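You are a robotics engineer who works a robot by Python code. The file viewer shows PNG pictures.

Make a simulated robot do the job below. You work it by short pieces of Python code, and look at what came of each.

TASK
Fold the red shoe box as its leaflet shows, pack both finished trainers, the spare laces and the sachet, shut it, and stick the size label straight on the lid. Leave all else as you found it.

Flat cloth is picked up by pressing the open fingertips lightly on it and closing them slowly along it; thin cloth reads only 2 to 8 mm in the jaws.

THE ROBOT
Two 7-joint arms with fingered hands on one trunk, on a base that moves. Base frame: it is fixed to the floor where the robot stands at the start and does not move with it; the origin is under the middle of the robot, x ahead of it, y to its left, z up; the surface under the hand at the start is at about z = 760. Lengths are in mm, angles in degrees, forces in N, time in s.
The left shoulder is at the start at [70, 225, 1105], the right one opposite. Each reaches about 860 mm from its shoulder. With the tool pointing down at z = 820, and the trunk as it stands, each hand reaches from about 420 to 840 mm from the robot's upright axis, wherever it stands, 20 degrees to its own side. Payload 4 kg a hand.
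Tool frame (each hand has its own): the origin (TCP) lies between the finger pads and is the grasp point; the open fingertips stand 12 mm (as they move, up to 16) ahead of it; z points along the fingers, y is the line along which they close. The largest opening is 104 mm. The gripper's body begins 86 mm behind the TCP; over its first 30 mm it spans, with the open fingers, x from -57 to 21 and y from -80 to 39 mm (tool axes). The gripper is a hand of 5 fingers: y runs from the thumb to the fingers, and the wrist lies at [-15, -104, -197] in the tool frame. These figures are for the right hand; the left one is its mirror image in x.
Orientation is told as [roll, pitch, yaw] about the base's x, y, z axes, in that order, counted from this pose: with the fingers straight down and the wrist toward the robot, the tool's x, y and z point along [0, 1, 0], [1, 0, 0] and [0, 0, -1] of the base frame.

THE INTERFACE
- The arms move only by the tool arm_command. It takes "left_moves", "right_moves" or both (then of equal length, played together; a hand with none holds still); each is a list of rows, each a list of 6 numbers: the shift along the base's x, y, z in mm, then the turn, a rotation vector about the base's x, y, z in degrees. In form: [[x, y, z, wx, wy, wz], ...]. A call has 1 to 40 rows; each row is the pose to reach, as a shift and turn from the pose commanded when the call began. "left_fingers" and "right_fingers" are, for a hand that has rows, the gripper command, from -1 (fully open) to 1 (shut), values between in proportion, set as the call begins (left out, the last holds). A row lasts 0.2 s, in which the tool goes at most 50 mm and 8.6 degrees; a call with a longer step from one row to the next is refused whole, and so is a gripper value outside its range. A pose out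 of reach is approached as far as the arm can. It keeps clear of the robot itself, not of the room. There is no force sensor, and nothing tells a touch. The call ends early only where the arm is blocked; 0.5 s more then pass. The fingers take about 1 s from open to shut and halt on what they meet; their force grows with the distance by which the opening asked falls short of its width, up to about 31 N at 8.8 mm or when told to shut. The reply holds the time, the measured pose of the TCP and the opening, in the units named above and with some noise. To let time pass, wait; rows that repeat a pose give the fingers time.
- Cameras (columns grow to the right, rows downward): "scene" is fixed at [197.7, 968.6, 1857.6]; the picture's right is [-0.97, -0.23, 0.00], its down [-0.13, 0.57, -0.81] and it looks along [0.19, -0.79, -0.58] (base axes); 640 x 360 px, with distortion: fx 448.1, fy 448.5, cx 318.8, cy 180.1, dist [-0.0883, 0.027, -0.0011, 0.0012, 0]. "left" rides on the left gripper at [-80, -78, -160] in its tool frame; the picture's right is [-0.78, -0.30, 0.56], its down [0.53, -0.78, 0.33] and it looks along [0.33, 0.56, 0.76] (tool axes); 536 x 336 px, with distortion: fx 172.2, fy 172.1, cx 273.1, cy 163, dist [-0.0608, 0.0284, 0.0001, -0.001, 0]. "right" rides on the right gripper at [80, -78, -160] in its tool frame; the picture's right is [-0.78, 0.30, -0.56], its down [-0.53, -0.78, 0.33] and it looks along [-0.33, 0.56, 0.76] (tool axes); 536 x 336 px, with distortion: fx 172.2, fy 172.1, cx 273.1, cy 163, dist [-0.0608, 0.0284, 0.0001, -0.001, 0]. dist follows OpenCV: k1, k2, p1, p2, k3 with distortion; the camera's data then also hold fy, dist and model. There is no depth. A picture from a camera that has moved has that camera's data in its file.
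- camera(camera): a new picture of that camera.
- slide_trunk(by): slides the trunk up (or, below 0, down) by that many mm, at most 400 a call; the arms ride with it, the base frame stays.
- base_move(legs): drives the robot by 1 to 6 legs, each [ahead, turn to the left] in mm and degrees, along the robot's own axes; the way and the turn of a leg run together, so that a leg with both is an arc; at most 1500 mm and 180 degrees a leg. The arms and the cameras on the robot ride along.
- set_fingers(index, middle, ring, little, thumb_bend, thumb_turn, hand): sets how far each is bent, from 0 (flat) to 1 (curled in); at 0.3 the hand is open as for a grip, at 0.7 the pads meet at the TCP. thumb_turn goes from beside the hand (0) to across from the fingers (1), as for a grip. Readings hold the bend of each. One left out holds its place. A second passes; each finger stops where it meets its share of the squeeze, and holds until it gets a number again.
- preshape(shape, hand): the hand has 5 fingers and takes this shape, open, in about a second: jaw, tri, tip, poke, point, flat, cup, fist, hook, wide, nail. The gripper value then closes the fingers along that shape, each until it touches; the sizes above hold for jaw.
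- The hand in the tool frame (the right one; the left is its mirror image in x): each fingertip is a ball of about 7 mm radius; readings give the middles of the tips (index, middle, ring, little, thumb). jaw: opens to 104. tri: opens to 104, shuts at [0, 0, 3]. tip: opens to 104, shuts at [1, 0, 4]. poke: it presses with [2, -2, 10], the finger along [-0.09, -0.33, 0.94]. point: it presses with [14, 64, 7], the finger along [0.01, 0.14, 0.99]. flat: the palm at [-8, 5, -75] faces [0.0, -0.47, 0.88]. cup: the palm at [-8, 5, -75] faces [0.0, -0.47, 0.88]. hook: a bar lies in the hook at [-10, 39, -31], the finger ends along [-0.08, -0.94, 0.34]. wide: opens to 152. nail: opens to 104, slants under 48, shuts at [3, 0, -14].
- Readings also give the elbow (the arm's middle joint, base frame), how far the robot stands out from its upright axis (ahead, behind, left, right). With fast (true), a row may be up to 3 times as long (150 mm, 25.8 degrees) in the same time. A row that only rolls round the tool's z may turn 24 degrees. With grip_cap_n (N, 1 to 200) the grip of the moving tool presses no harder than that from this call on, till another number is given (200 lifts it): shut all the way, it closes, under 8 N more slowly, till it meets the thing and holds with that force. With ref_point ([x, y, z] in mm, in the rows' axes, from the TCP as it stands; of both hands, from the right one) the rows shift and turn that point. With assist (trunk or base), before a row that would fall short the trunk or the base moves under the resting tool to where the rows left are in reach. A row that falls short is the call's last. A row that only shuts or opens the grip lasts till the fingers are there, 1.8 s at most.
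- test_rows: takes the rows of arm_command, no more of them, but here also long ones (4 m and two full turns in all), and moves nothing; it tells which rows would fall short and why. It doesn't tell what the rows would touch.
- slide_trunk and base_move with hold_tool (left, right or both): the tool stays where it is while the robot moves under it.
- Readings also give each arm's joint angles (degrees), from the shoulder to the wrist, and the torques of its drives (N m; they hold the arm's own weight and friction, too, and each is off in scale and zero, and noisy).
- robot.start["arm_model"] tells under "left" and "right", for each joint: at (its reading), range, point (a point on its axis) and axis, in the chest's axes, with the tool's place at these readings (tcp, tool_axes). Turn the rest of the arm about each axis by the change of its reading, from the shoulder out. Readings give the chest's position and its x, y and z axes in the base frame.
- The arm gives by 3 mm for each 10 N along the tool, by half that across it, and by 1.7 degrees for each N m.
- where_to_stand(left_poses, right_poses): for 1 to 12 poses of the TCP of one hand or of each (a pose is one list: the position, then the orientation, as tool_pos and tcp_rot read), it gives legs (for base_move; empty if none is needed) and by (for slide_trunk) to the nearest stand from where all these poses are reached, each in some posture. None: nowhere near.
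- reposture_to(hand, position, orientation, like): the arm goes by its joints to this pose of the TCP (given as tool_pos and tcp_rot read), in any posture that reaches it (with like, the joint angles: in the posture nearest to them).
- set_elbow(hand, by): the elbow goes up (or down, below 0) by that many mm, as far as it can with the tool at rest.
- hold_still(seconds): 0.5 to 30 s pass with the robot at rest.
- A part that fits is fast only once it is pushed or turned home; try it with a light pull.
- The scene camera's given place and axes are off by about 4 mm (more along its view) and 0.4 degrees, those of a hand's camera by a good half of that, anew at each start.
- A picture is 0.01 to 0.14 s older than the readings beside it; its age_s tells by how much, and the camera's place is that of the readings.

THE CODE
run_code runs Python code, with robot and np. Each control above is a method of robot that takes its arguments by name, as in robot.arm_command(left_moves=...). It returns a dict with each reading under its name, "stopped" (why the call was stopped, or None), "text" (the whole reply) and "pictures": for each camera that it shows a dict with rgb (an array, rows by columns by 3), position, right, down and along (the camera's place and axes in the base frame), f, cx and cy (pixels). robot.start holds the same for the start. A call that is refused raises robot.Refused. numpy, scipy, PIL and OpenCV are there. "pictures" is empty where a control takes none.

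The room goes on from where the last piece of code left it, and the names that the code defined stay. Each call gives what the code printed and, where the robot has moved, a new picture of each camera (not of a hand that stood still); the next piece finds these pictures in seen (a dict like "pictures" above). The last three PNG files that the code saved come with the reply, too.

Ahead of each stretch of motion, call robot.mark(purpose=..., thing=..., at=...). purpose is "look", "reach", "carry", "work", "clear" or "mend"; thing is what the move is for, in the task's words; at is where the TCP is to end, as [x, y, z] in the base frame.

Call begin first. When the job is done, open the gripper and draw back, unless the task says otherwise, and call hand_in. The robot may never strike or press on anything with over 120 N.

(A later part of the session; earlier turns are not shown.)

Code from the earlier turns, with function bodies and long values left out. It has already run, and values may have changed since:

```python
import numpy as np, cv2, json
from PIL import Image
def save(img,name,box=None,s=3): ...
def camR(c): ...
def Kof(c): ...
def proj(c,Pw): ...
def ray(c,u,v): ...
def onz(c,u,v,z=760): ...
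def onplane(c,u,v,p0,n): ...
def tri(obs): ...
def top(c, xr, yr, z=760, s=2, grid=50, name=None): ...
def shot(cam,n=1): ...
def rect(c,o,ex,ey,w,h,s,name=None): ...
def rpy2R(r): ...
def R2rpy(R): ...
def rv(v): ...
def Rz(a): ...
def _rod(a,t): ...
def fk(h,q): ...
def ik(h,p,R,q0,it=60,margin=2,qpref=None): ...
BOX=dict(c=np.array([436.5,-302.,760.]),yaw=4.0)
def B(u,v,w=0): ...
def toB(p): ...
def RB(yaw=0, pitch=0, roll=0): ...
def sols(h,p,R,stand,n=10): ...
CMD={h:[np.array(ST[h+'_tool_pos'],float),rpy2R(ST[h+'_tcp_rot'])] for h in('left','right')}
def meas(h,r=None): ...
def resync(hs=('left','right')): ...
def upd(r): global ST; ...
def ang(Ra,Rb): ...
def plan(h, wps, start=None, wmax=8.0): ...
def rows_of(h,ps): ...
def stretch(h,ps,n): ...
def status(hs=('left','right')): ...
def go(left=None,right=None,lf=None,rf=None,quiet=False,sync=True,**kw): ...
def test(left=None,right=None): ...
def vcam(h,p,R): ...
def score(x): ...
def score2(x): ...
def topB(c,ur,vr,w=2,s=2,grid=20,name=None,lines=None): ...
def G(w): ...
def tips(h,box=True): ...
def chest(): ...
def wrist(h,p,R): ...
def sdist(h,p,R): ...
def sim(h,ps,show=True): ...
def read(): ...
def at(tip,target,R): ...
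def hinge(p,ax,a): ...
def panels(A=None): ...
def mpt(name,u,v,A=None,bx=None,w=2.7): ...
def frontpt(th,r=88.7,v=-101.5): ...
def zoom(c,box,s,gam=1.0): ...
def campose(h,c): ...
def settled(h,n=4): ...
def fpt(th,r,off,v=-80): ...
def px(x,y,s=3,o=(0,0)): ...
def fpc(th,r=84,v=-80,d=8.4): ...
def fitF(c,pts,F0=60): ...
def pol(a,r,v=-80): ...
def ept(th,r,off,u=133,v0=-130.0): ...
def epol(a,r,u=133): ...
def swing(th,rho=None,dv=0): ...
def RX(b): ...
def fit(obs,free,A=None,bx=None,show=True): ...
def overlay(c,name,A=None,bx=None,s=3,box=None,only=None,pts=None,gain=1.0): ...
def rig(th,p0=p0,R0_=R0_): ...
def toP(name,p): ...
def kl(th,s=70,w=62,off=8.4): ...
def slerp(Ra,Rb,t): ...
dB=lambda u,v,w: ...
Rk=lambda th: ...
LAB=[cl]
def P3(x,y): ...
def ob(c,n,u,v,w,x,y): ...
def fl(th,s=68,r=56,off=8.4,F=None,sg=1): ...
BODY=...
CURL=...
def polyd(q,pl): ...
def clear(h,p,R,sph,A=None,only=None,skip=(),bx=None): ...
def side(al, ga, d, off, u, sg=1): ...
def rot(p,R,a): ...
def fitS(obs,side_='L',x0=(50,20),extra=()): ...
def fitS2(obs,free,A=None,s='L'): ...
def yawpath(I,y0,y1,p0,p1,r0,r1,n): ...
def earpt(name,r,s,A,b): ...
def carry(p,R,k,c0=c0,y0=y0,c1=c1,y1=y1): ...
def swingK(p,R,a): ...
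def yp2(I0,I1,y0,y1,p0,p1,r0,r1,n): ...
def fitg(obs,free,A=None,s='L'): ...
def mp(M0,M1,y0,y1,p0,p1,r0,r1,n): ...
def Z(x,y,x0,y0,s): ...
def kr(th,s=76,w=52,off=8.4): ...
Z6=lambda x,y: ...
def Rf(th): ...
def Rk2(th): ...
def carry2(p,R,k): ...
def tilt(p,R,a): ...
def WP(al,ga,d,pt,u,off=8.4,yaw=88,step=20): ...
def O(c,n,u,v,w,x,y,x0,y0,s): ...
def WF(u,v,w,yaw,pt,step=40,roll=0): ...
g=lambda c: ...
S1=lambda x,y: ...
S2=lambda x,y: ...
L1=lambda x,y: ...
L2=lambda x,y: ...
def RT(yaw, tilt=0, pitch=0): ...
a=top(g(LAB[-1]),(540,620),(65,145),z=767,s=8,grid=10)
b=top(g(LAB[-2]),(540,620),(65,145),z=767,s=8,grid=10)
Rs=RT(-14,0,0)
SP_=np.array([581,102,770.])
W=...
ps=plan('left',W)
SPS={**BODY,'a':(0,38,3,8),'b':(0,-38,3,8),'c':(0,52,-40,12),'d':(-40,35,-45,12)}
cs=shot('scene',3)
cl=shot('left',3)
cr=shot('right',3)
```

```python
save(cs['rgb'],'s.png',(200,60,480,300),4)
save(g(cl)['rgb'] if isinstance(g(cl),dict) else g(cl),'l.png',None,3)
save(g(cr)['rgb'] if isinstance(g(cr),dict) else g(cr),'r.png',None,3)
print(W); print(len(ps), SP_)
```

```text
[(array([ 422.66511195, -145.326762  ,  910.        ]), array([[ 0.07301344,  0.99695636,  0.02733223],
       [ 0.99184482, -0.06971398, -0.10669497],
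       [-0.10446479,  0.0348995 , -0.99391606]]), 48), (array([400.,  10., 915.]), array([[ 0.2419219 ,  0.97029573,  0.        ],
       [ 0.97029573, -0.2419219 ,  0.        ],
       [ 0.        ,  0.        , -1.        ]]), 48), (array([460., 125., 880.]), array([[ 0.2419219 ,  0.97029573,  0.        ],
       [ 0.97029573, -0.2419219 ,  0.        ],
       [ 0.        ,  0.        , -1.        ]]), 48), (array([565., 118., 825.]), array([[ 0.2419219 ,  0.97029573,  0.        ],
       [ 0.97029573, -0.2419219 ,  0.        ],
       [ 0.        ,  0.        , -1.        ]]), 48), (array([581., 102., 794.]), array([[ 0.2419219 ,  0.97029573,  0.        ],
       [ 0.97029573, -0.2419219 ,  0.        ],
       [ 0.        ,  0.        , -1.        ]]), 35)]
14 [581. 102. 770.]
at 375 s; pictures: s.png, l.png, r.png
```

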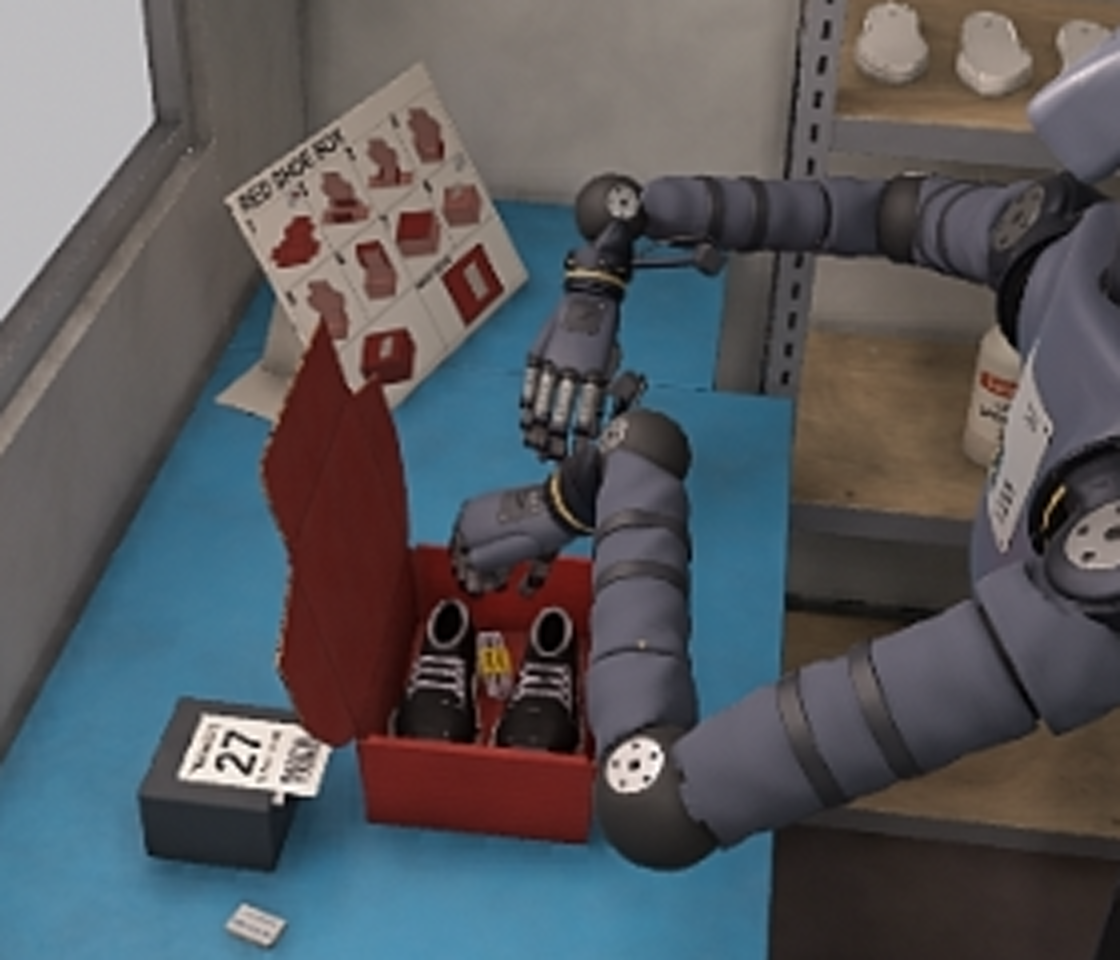

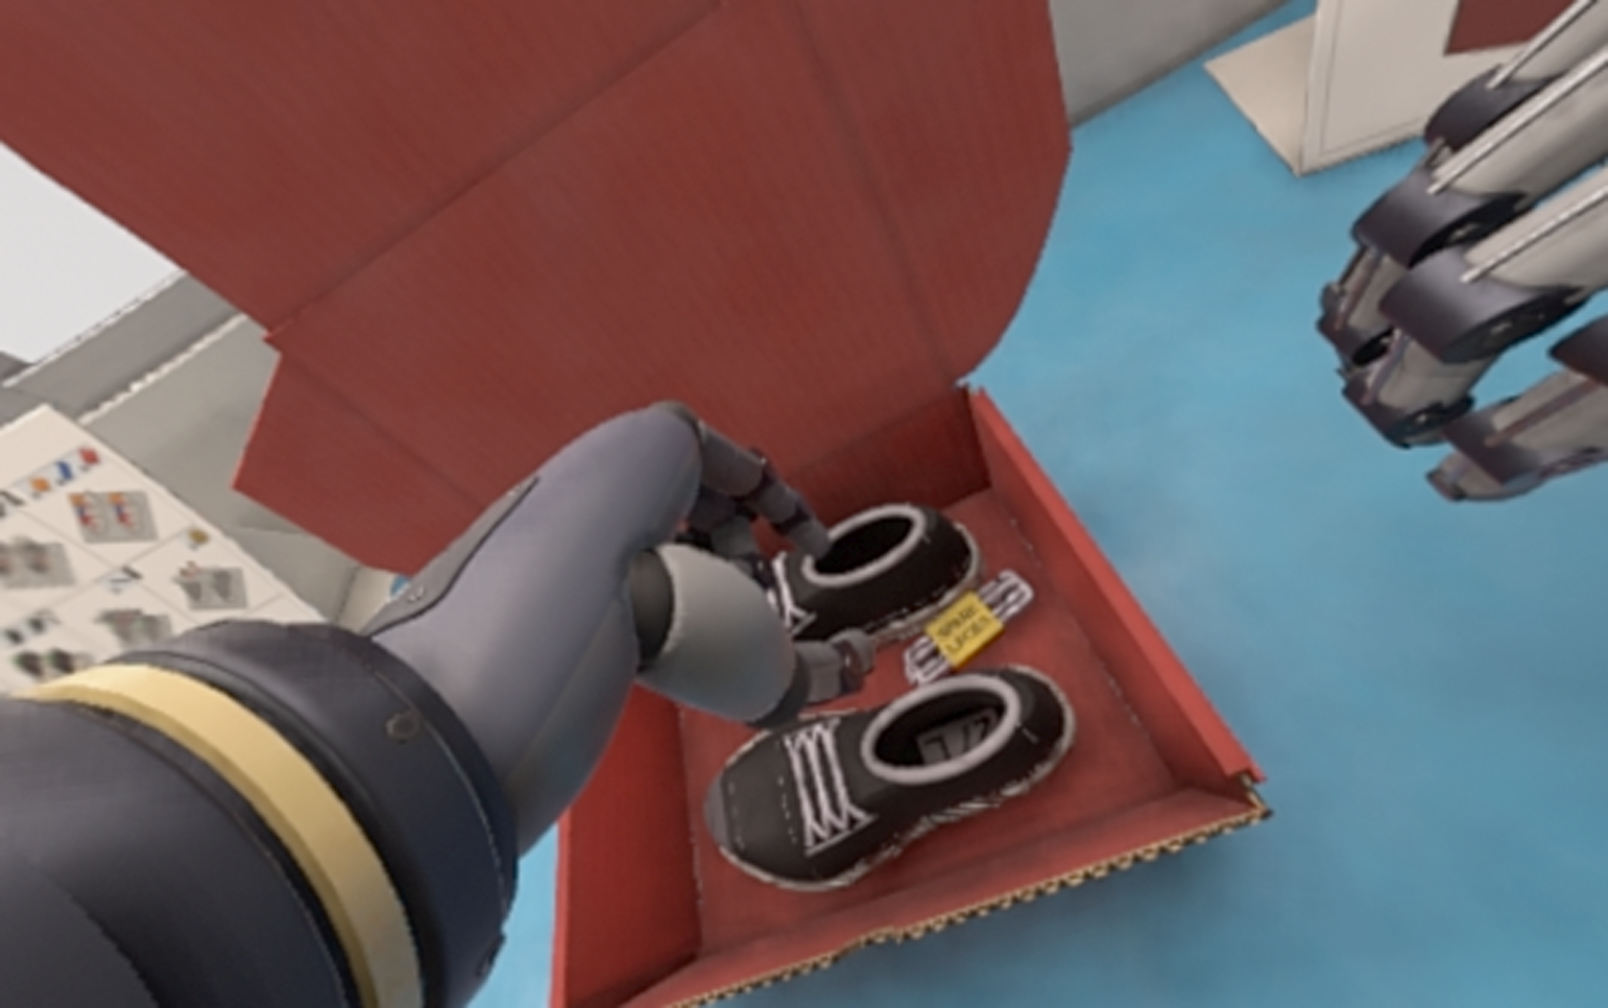

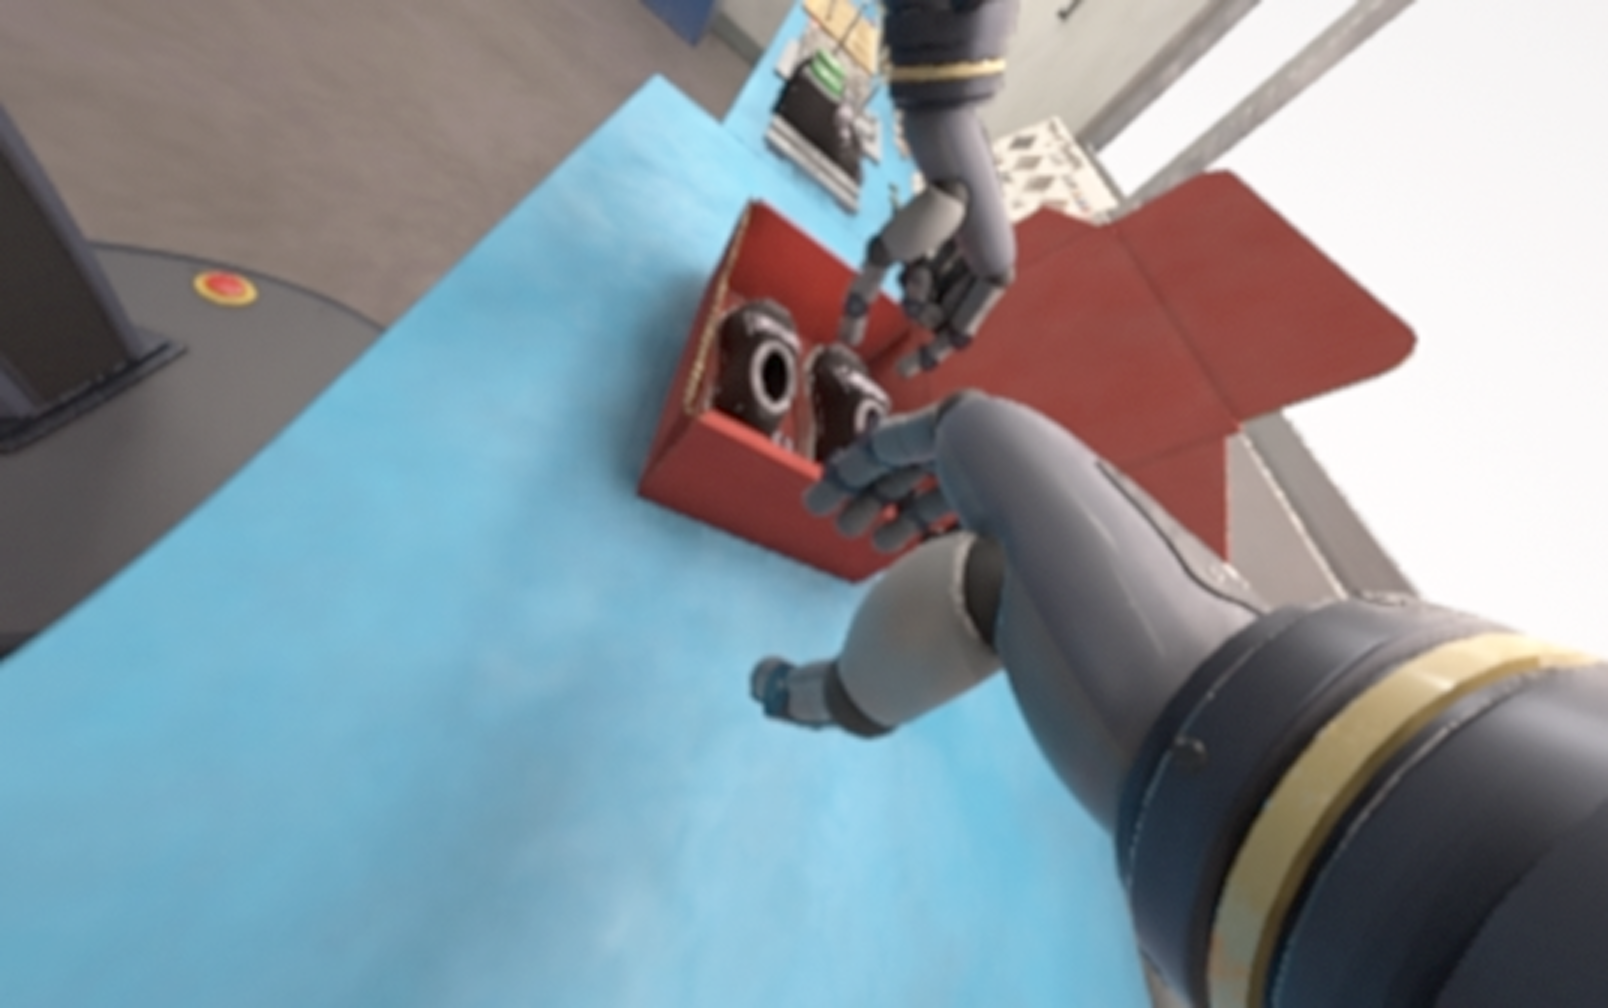

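```python
robot.mark(purpose='reach',thing='sachet',at=[581,102,770])
ok=go(left=ps,lf=G(60))
cl=shot('left',4);cs=shot('scene',3);LAB.append(cl)
print(tips('left',False))
save(g(cl)['rgb'] if isinstance(g(cl),dict) else g(cl),'l.png',None,3)
top(cl,(520,640),(40,160),z=765,s=7,grid=20,name='t.png');
```

```text
left box [165.1 258.8  33. ] pos [582.6 101.7 793. ] rpy [0.1, 0.1, -14.0] err [ 1.6 -0.5 -1. ] 0.1 w 59.7 q [59, 40, -72, 74, 55, -45, 21] elb [206, 272, 1045]
[[618.8  93.  789.6]
 [582.  110.3 839.5]
 [581.8 127.4 849.4]
 [583.8 139.3 854.8]
 [546.5 110.3 790.8]]
at 379 s; pictures: scene, left, l.png, t.png
```

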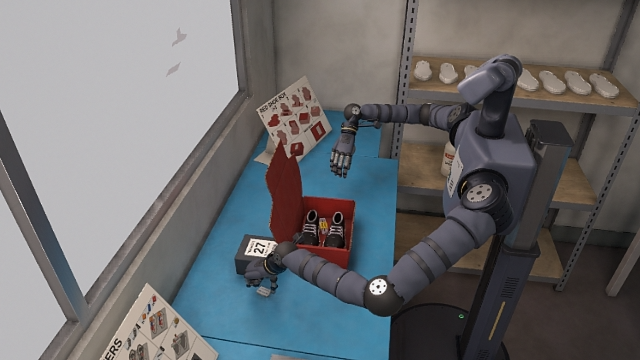

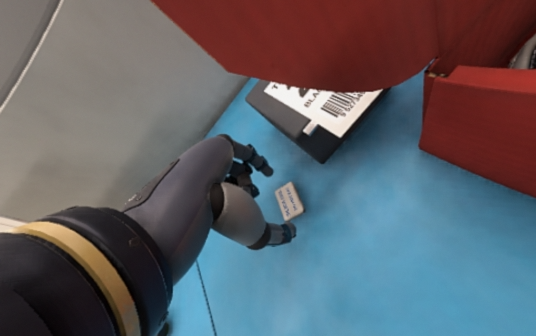

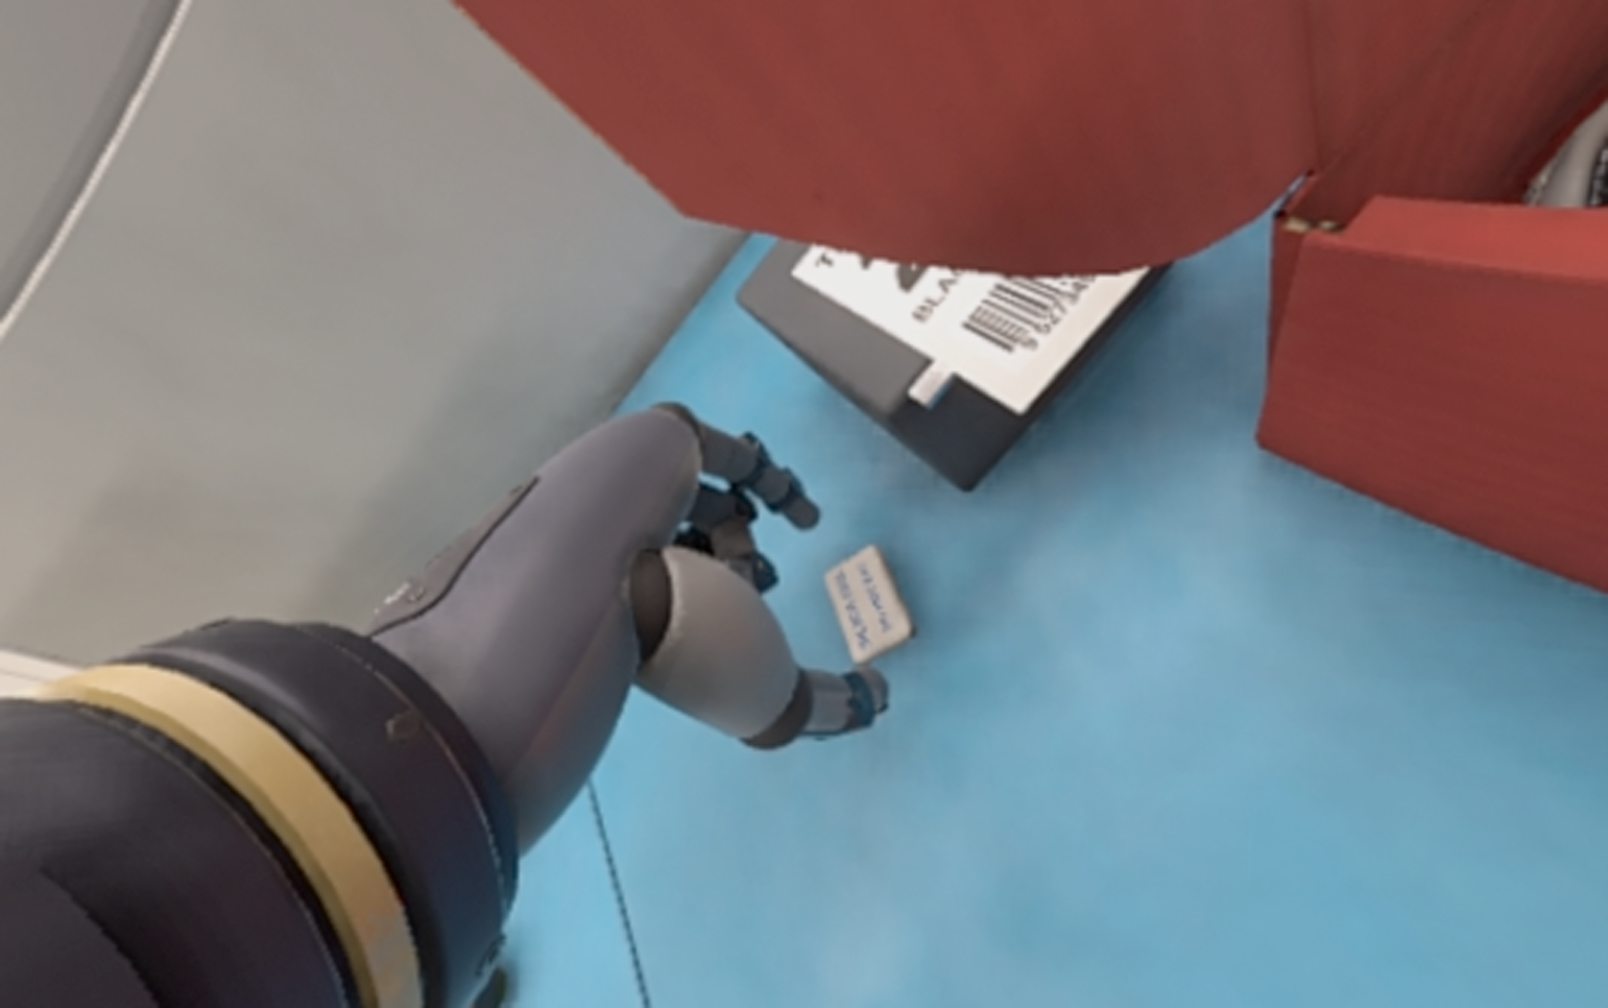

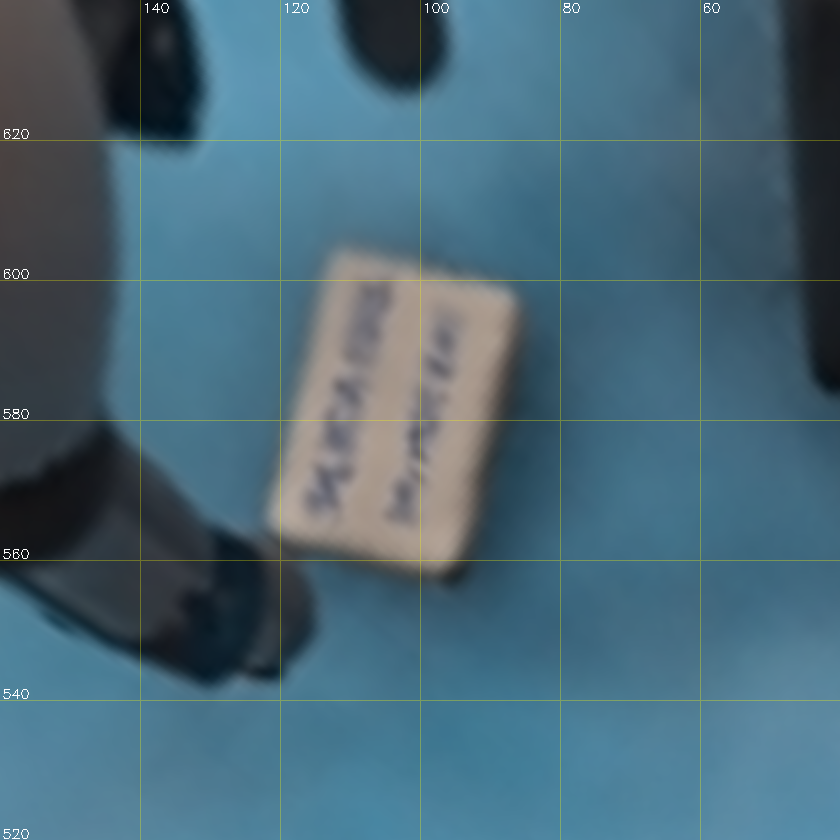

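```python
SP_=np.array([580.3,103,770.0])
ok=go(left=plan('left',[(SP_,Rs,12)]))
print(tips('left',False)[[0,4]])
ok=go(left=[(SP_,Rs)],lf=1,grip_cap_n=8)
print(tips('left',False)[[0,4]])
cl=shot('left',3)
Image.fromarray(zoom(cl,(220,140,340,260),7,0.8)).save('l.png')
```

```text
left box [164.2 257.9  13.1] pos [581.8 100.7 773.1] rpy [0.1, -0.2, -13.9] err [ 1.2 -2.4  3.1] 0.2 w 59.5 q [57, 38, -73, 72, 54, -43, 20] elb [208, 264, 1040]
[[617.3  92.4 770.2]
 [545.7 109.2 770.7]]
left box [165.2 258.6  12.6] pos [582.8 101.5 772.6] rpy [0.0, -0.2, -14.0] err [ 2.3 -1.8  2.6] 0.2 w 51.0 q [57, 38, -72, 72, 54, -43, 20] elb [208, 264, 1040]
[[612.6  93.5 768.4]
 [548.9 110.3 770. ]]
at 380 s; pictures: scene, left, l.png
```

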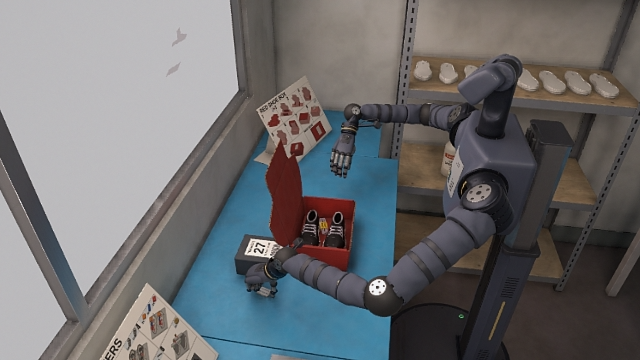

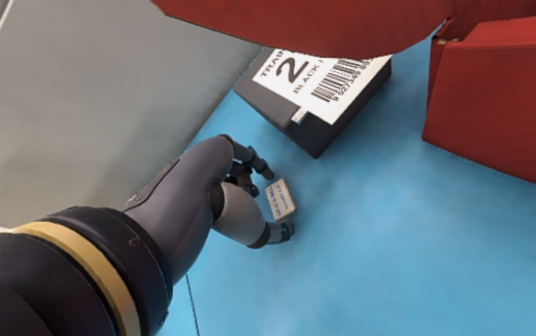

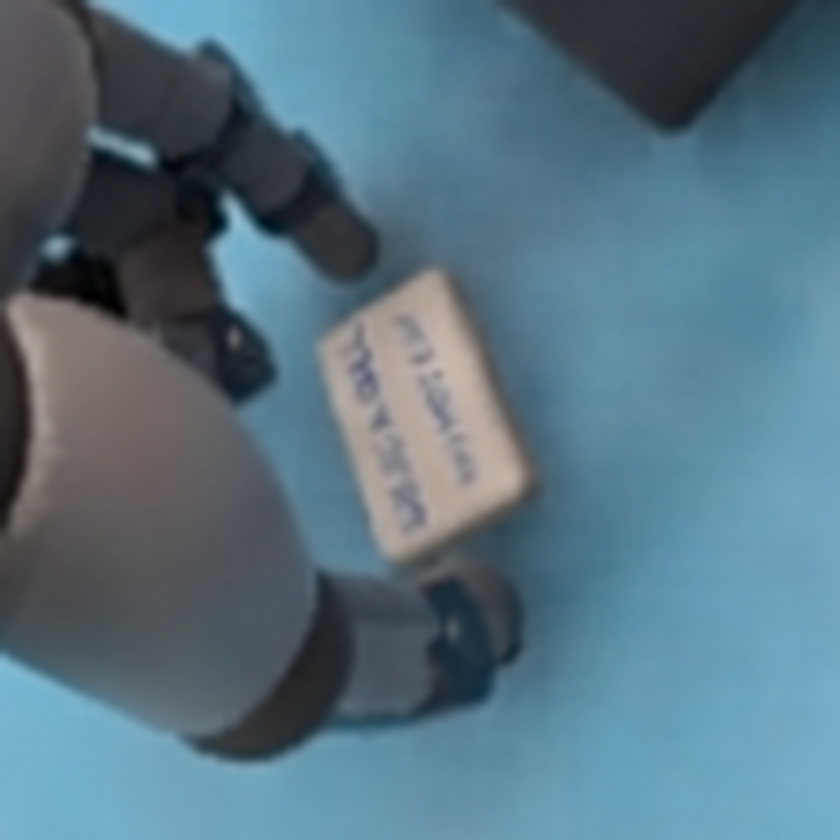

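```python
r=robot.camera(camera='left');print(r['text'][:1500])
cl=shot('left',3)
Image.fromarray(zoom(cl,(220,140,340,260),7,0.8)).save('l.png')
```

```text
taken
at 380 s; pictures: l.png
```

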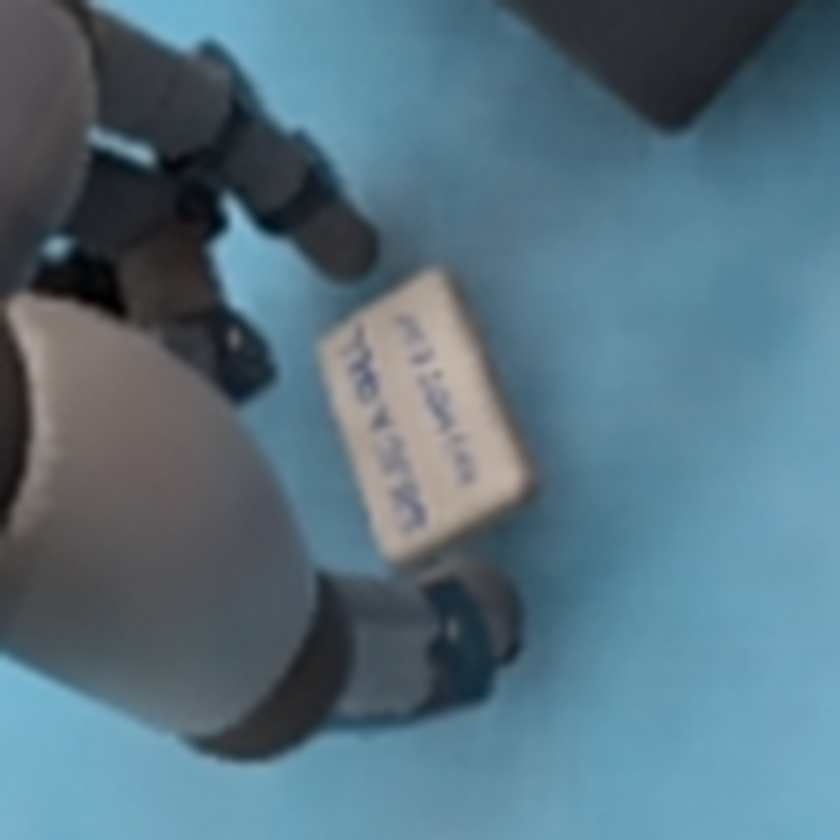

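```python
robot.mark(purpose='reach',thing='sachet',at=[580,103,771.5])
p=SP_+[0,0,1.5]
ok=go(left=[(p,Rs)]*3,lf=1,grip_cap_n=10)
print(tips('left',False)[[0,4]])
cl=shot('left',3)
Image.fromarray(zoom(cl,(220,140,340,260),7,0.8)).save('l.png')
```

```text
left box [163.6 260.5  12.1] pos [581.  103.2 772.1] rpy [0.1, -0.2, -14.0] err [0.7 0.1 0.6] 0.2 w 36.2 q [57, 38, -72, 72, 54, -43, 20] elb [208, 264, 1040]
[[602.9  98.1 768.4]
 [554.  110.  769.2]]
at 382 s; pictures: scene, left, l.png
```

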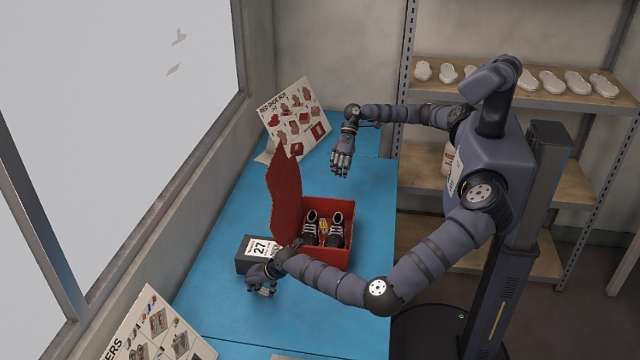

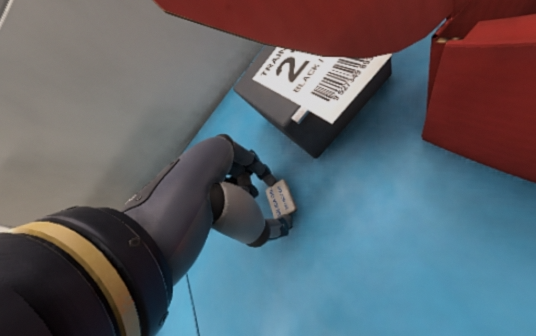

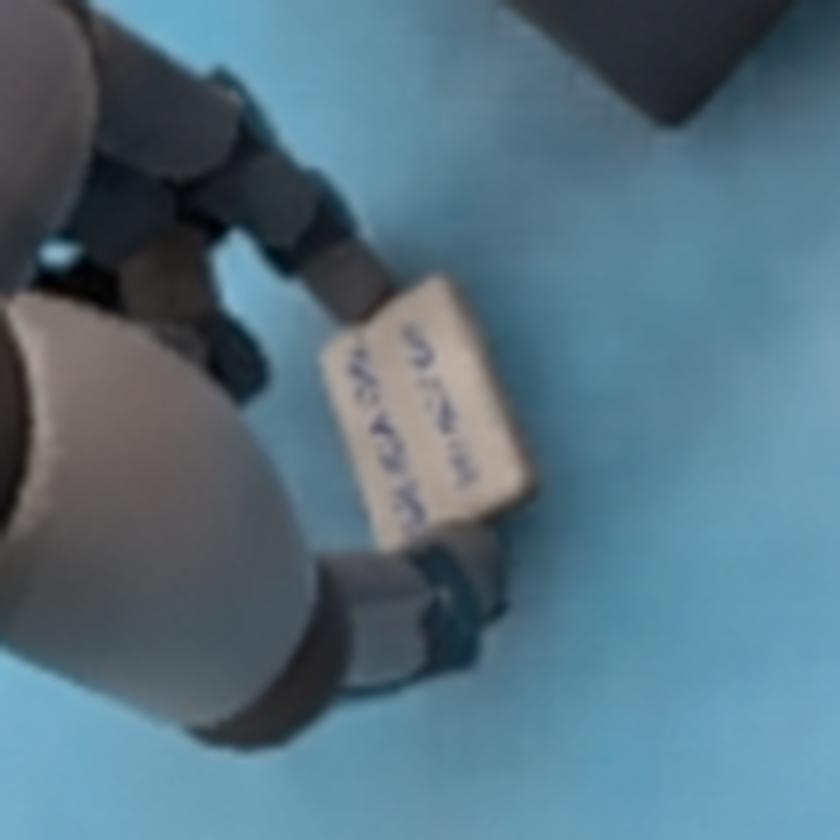

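```python
Rp=RT(BOX['yaw']-90,12,0)
PL=B(6,12,44)
W=[((580,104,795),Rs,12),((562,120,835),Rs,40),((460,125,885),RT(-30,3),48),((405,20,915),RT(-60,8),48),(B(-8,40,150),Rp,48),(B(4,14,100),Rp,30)]
ps=plan('left',W)
print(len(ps))
sph=dict(BODY);sph.update(CURL)
print(sph)
for p,R in ps+[(PL,Rp)]: print(toB(p).round(),clear('left',p,R,sph))
test(left=ps+[(PL,Rp)]);sim('left',ps+[(PL,Rp)]);
```

```text
17
{'k1': (12, 25, -85, 12), 'k2': (-7, 27, -88, 12), 'k3': (-27, 25, -92, 12), 'k4': (-46, 18, -98, 12), 'h1': (0, -15, -115, 24), 'h2': (-35, -15, -118, 24), 'h3': (-15, -60, -152, 40), 'wr': (-15, -104, -197, 45), 'tb': (3, -50, -100, 22), 'tm': (2, -55, -60, 16), 'cam': (80, -78, -160, 24), 'p1': (8, 32, -38, 9), 'p2': (-9, 32, -38, 9), 'p3': (-26, 30, -44, 9), 'p4': (-42, 24, -55, 9), 'd1': (5, 10, -32, 8), 'd2': (-9, 10, -32, 8), 'd3': (-25, 8, -38, 8), 'd4': (-38, 5, -48, 8), 't1': (3, -3, -47, 7), 't2': (-9, -3, -47, 7)}
[163. 261.  23.] (37, 'cam', 'DL')
[163. 261.  35.] (40, 'cam', 'DL')
[155. 270.  55.] (48, 'h1', 'DL')
[147. 279.  75.] (55, 'h1', 'DL')
[113. 284.  92.] (44, 'k1', 'DL')
[ 79. 290. 108.] (56, 'k1', 'DL')
[ 46. 295. 125.] (74, 'p1', 'DL')
[ 29. 270. 132.] (71, 'p2', 'DL')
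[ 13. 246. 140.] (72, 'p3', 'DL')
[ -4. 221. 148.] (81, 'p4', 'DL')
[-20. 196. 155.] (92, 'p1', 'L')
[-17. 157. 154.] (83, 'd1', 'L')
[-14. 118. 152.] (83, 'd1', 'L2')
[-11.  79. 151.] (97, 'd1', 'L2')
[ -8.  40. 150.] (98, 'p4', 'lid')
[ -2.  27. 125.] (83, 'tm', 'L2')
[  4.  14. 100.] (70, 'tm', 'L2')
[ 6. 12. 44.] (43, 'tm', 'L2')
every row is in reach
left fingertips at the last pose, as now bent (base frame): [[454.0, -182.0, 799.0], [448.0, -158.0, 854.0], [462.0, -152.0, 865.0], [472.0, -150.0, 874.0], [448.0, -133.0, 800.0]]
(538, 0, [58, 39, -72, 73, 55, -44, 20], [206, 270, 1044])
(520, 0, [59, 43, -71, 79, 56, -48, 21], [197, 287, 1058])
(474, 0, [60, 52, -71, 92, 60, -50, 19], [165, 322, 1078])
(412, 0, [60, 63, -70, 107, 66, -51, 11], [116, 356, 1105])
(383, 0, [62, 62, -71, 114, 69, -52, 1], [125, 353, 1106])
(361, 0, [64, 58, -72, 119, 73, -55, -8], [144, 343, 1104])
(385, 0, [66, 45, -74, 113, 73, -57, -14], [201, 298, 1088])
(423, 0, [68, 32, -76, 105, 75, -57, -23], [249, 239, 1079])
(455, 0, [65, 27, -79, 97, 71, -53, -26], [256, 212, 1055])
(476, 0, [60, 25, -81, 91, 69, -48, -29], [248, 202, 1031])
at 382 s; pictures: scene
```

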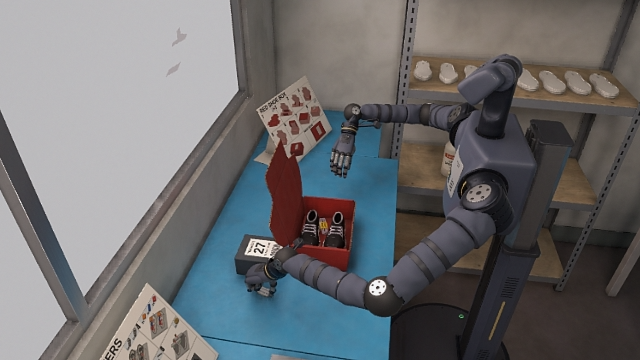

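```python
W=[((580,104,795),Rs,12),((556,116,838),Rs,45),((470,100,885),RT(-35,4),48),((430,-10,905),RT(-62,8),48),(B(-2,45,138),Rp,48),(B(4,14,100),Rp,30)]
ps=plan('left',W)
print(len(ps),[clear('left',p,R,sph)[0] for p,R in ps])
assert min(clear('left',p,R,sph)[0] for p,R in ps)>30
robot.mark(purpose='carry',thing='sachet',at=PL.round().tolist())
ok=go(left=ps)
cl=shot('left',3);cr=shot('right',3)
print(tips('left'))
Image.fromarray(zoom(cl,(150,90,420,300),5,0.7)).save('l.png')
Image.fromarray(zoom(cr,(190,40,370,200),6,0.7)).save('r.png')
```

```text
16 [37, 40, 46, 51, 33, 39, 52, 45, 48, 61, 75, 72, 84, 89, 77, 70]
left box [ 3.3 13.5 99.6] pos [ 447.6 -159.3  859.6] rpy [11.8, -0.1, -83.8] err [-0.7 -0.5 -0.4] 0.3 w 33.2 q [65, 27, -80, 98, 72, -52, -25] elb [260, 213, 1058]
[[  2.8  -7.9  95.3]
 [ -1.1  15.7 158.8]
 [ 13.9  18.2 169.7]
 [ 25.2  19.2 176.7]
 [  4.8  40.7  96.6]]
at 385 s; pictures: scene, left, l.png, r.png
```

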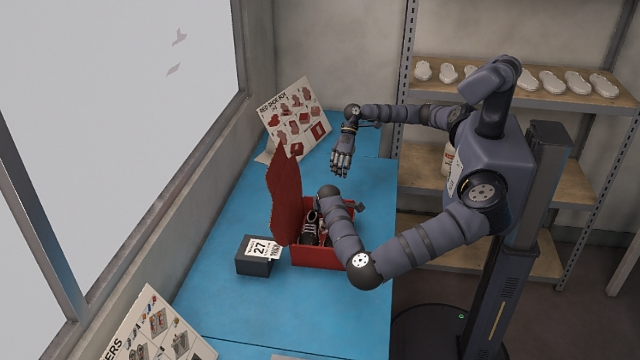

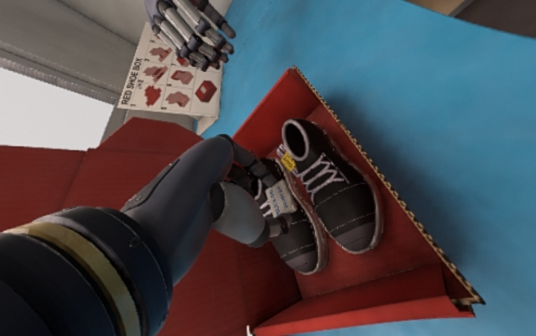

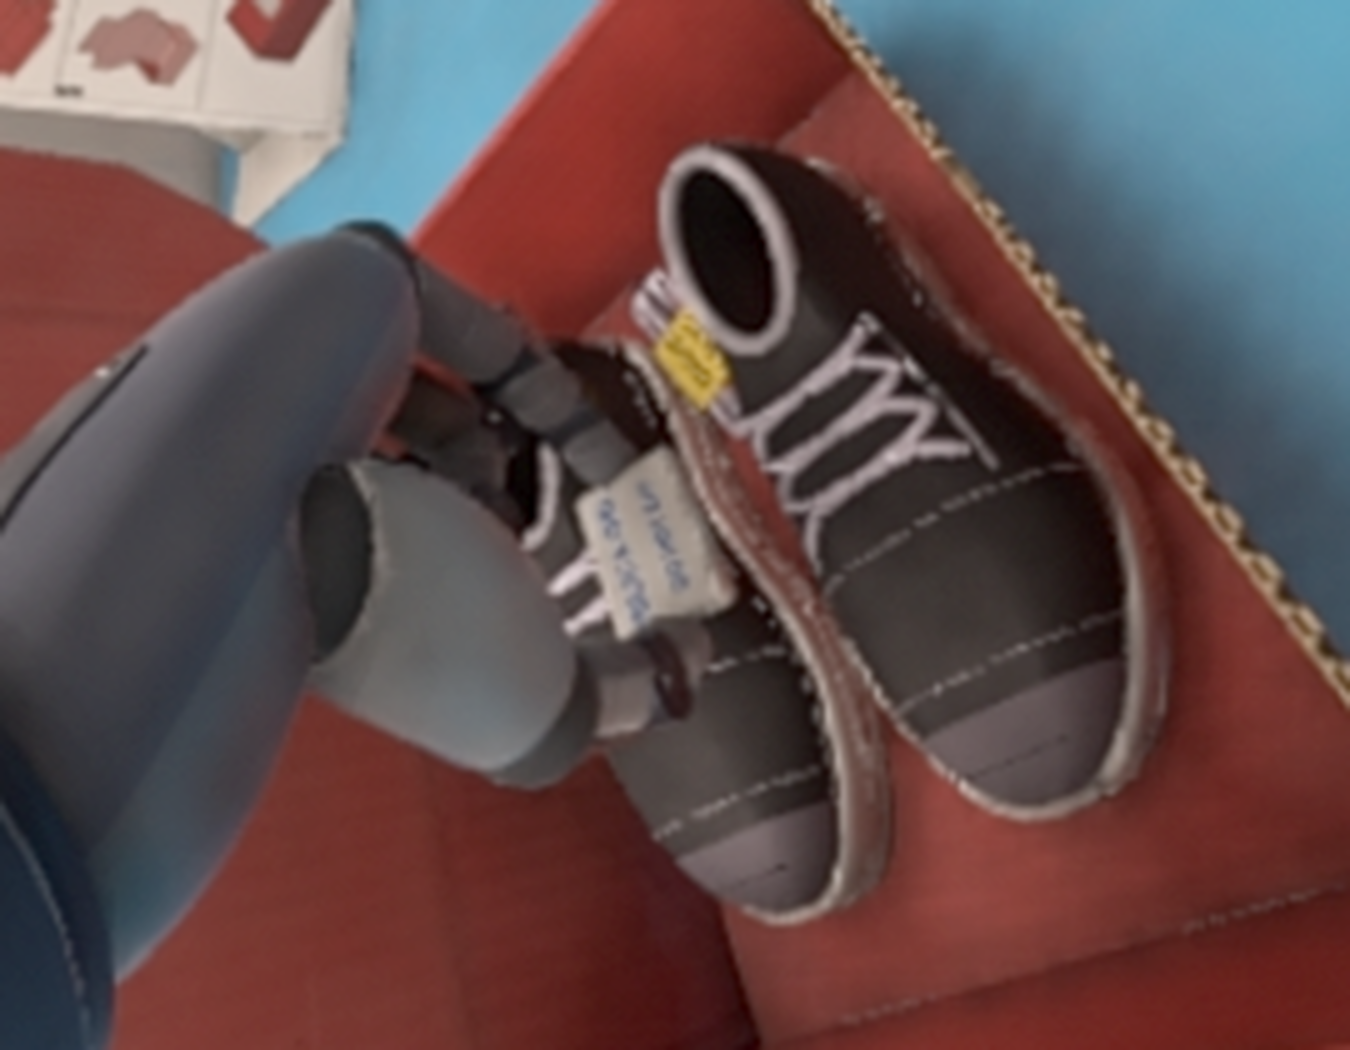

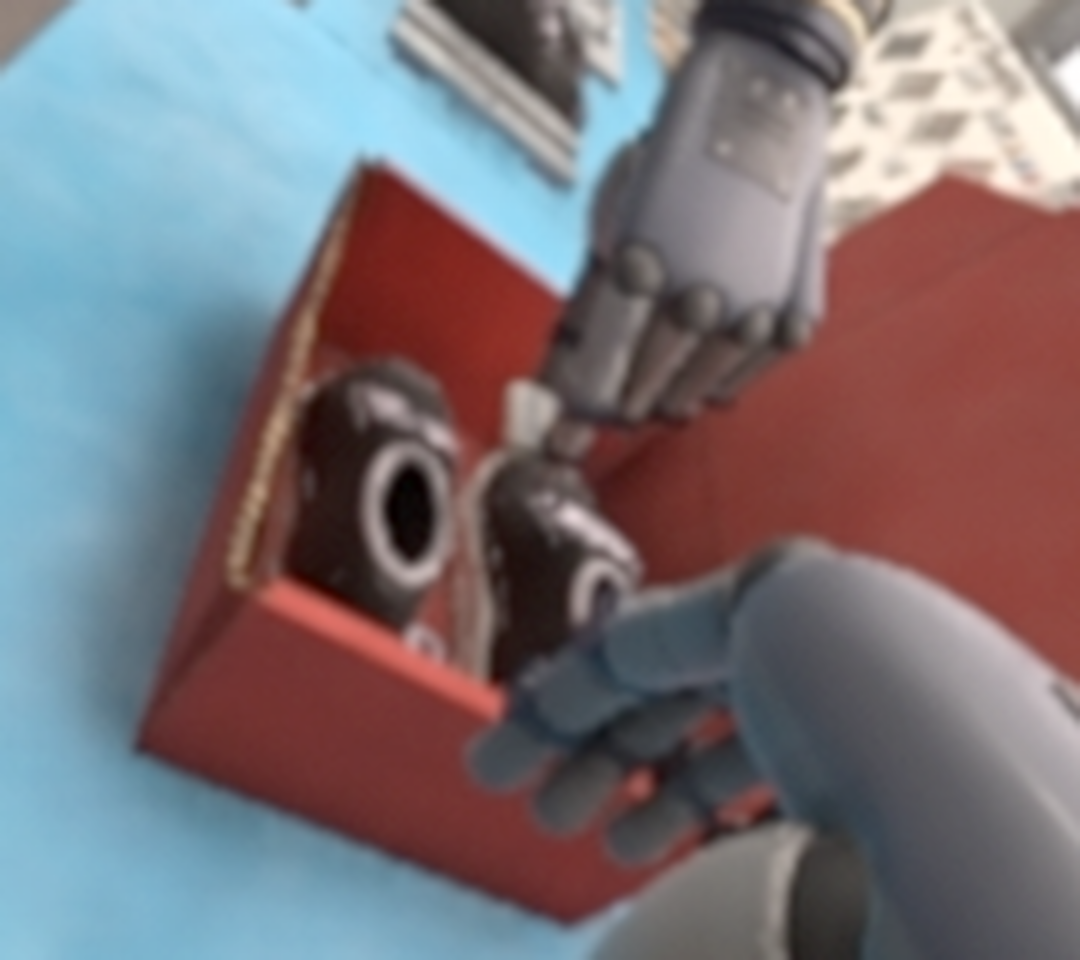

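```python
PL=B(6,2,28)
robot.mark(purpose='carry',thing='sachet',at=PL.round().tolist())
ok=go(left=plan('left',[(B(6,5,55),Rp,25),(PL,Rp,14)]))
cl=shot('left',3);cr=shot('right',3)
print(tips('left'))
Image.fromarray(zoom(cl,(150,90,420,300),5,0.7)).save('l.png')
Image.fromarray(zoom(cr,(190,40,370,200),6,0.7)).save('r.png')
```

```text
left box [ 7.9  1.6 31.4] pos [ 453.4 -170.6  791.4] rpy [12.1, -0.1, -83.8] err [ 1.9 -0.4  3.4] 0.2 w 33.2 q [59, 23, -82, 89, 68, -46, -29] elb [252, 192, 1022]
[[  7.4 -19.8  27.1]
 [  3.2   3.8  90.6]
 [ 18.1   6.4 101.6]
 [ 29.4   7.3 108.6]
 [  9.4  28.8  28.4]]
at 387 s; pictures: scene, left, l.png, r.png
```

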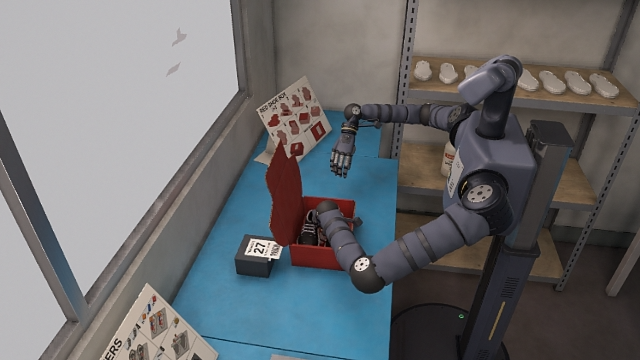

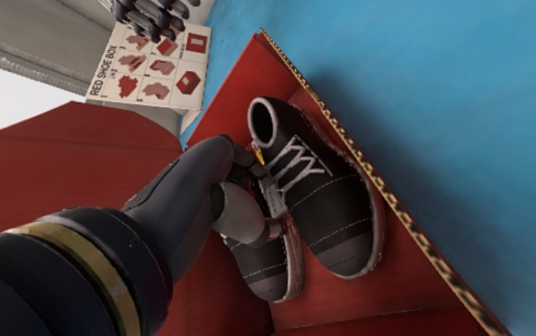

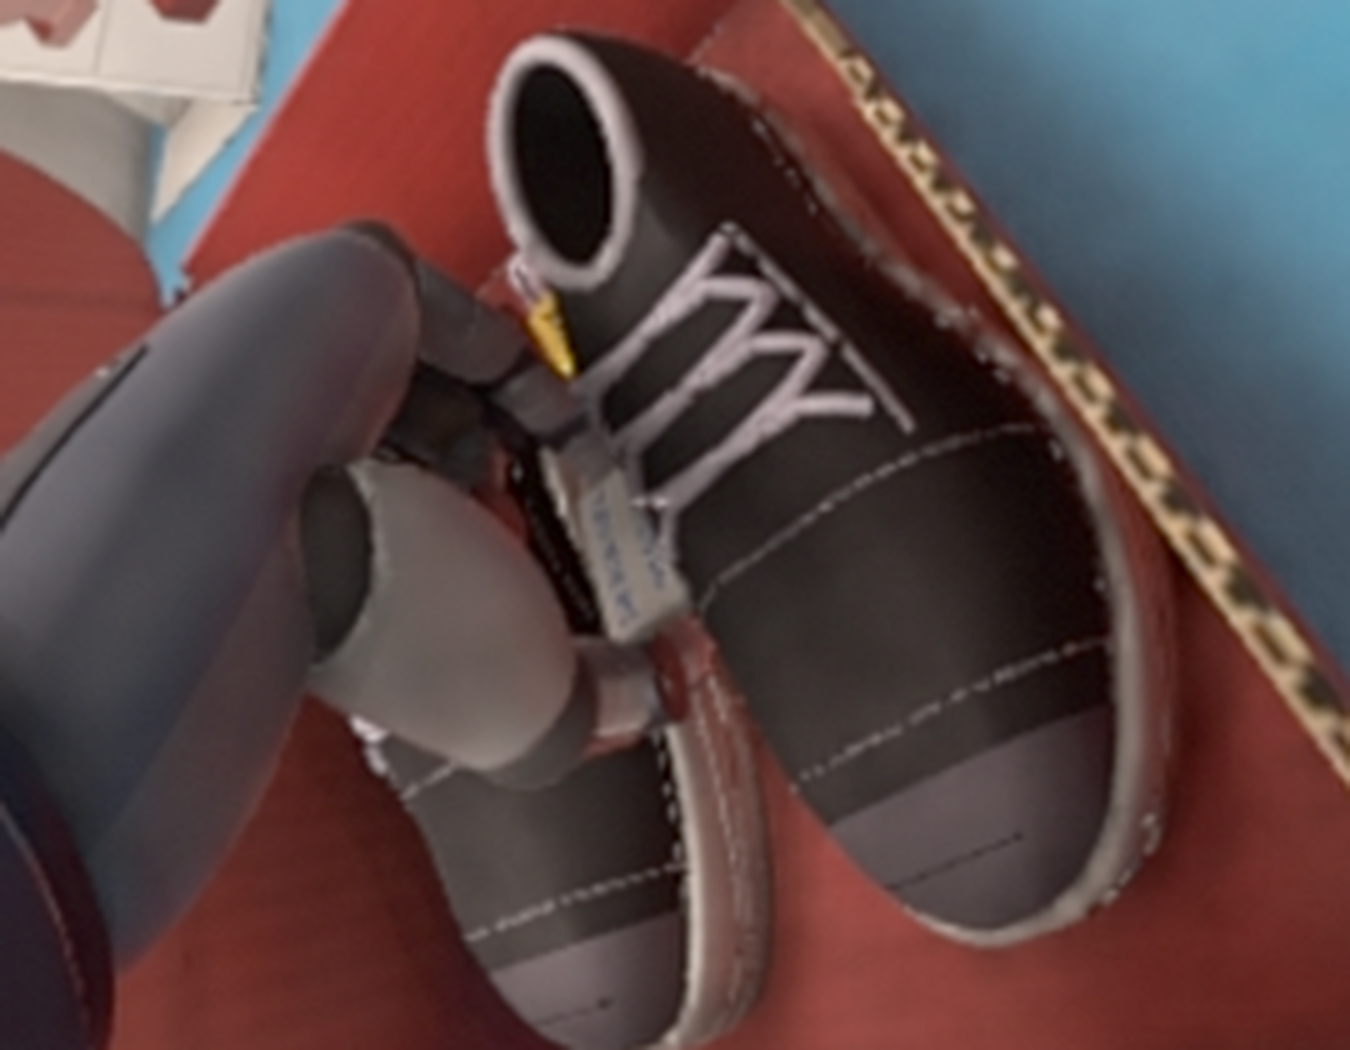

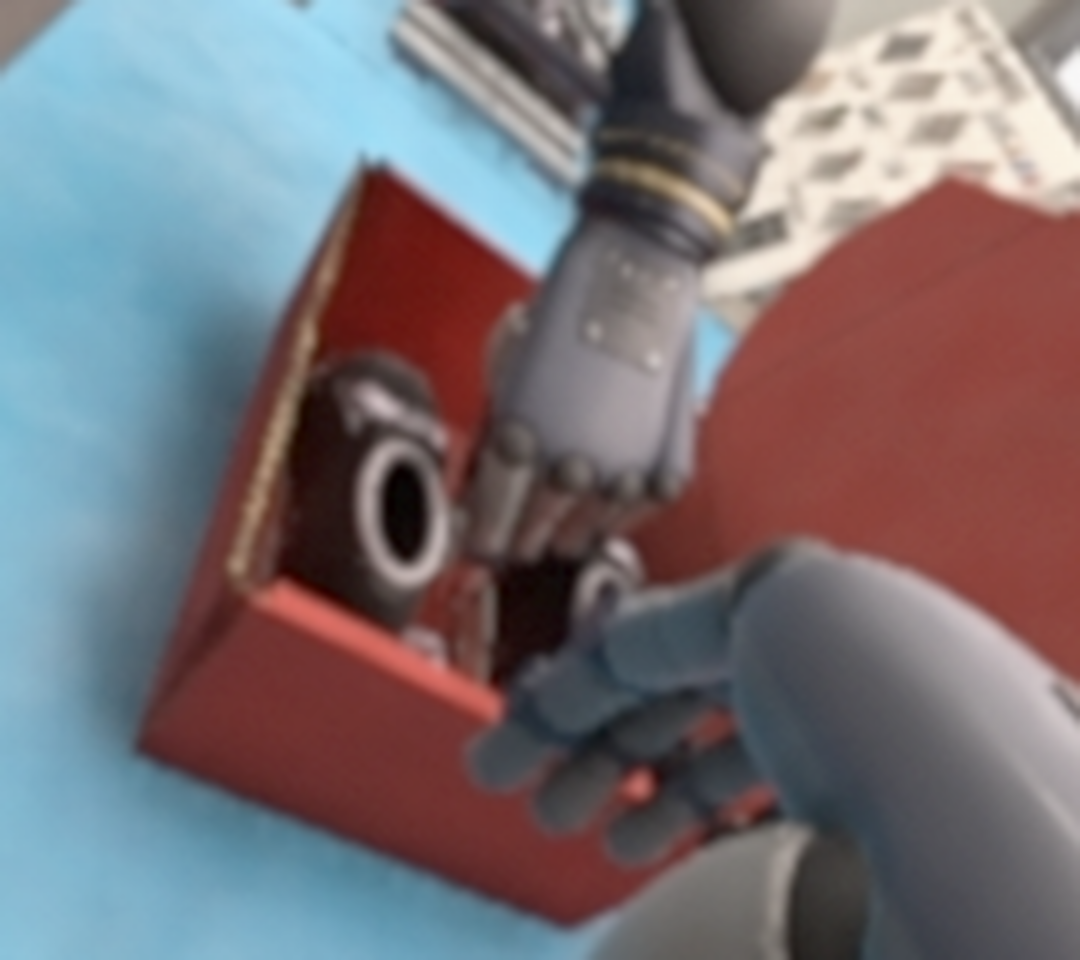

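```python
robot.mark(purpose='clear',thing='sachet',at=B(-20,110,175).round().tolist())
ok=go(left=[(PL,Rp)],lf=G(50),quiet=True)
W=[(B(2,3,60),Rp,18),(B(-8,15,125),Rp,40),(B(-20,110,175),RB(-62,12,0),45)]
ps=plan('left',W)
print([clear('left',p,R,dict(sph,ti=(0,32,3,7),th=(0,-32,2,7)))[0] for p,R in ps])
ok=go(left=ps)
cl=shot('left',4);cr=shot('right',4);cs=shot('scene',4)
overlay(cl,'l.png',gain=1.3);overlay(cr,'r.png');overlay(cs,'s.png',s=5,box=(220,110,420,300))
```

```text
[31, 47, 68, 77, 61, 53, 55, 65]
left box [-18.7 109.5 173.2] pos [415.6 -66.1 933.2] rpy [-0.1, -12.0, -55.8] err [ 1.3 -0.5 -1.8] 0.2 w 50.4 q [59, 50, -68, 118, 69, -48, 4] elb [174, 312, 1070]
at 390 s; pictures: scene, left, l.png, r.png, s.png
```

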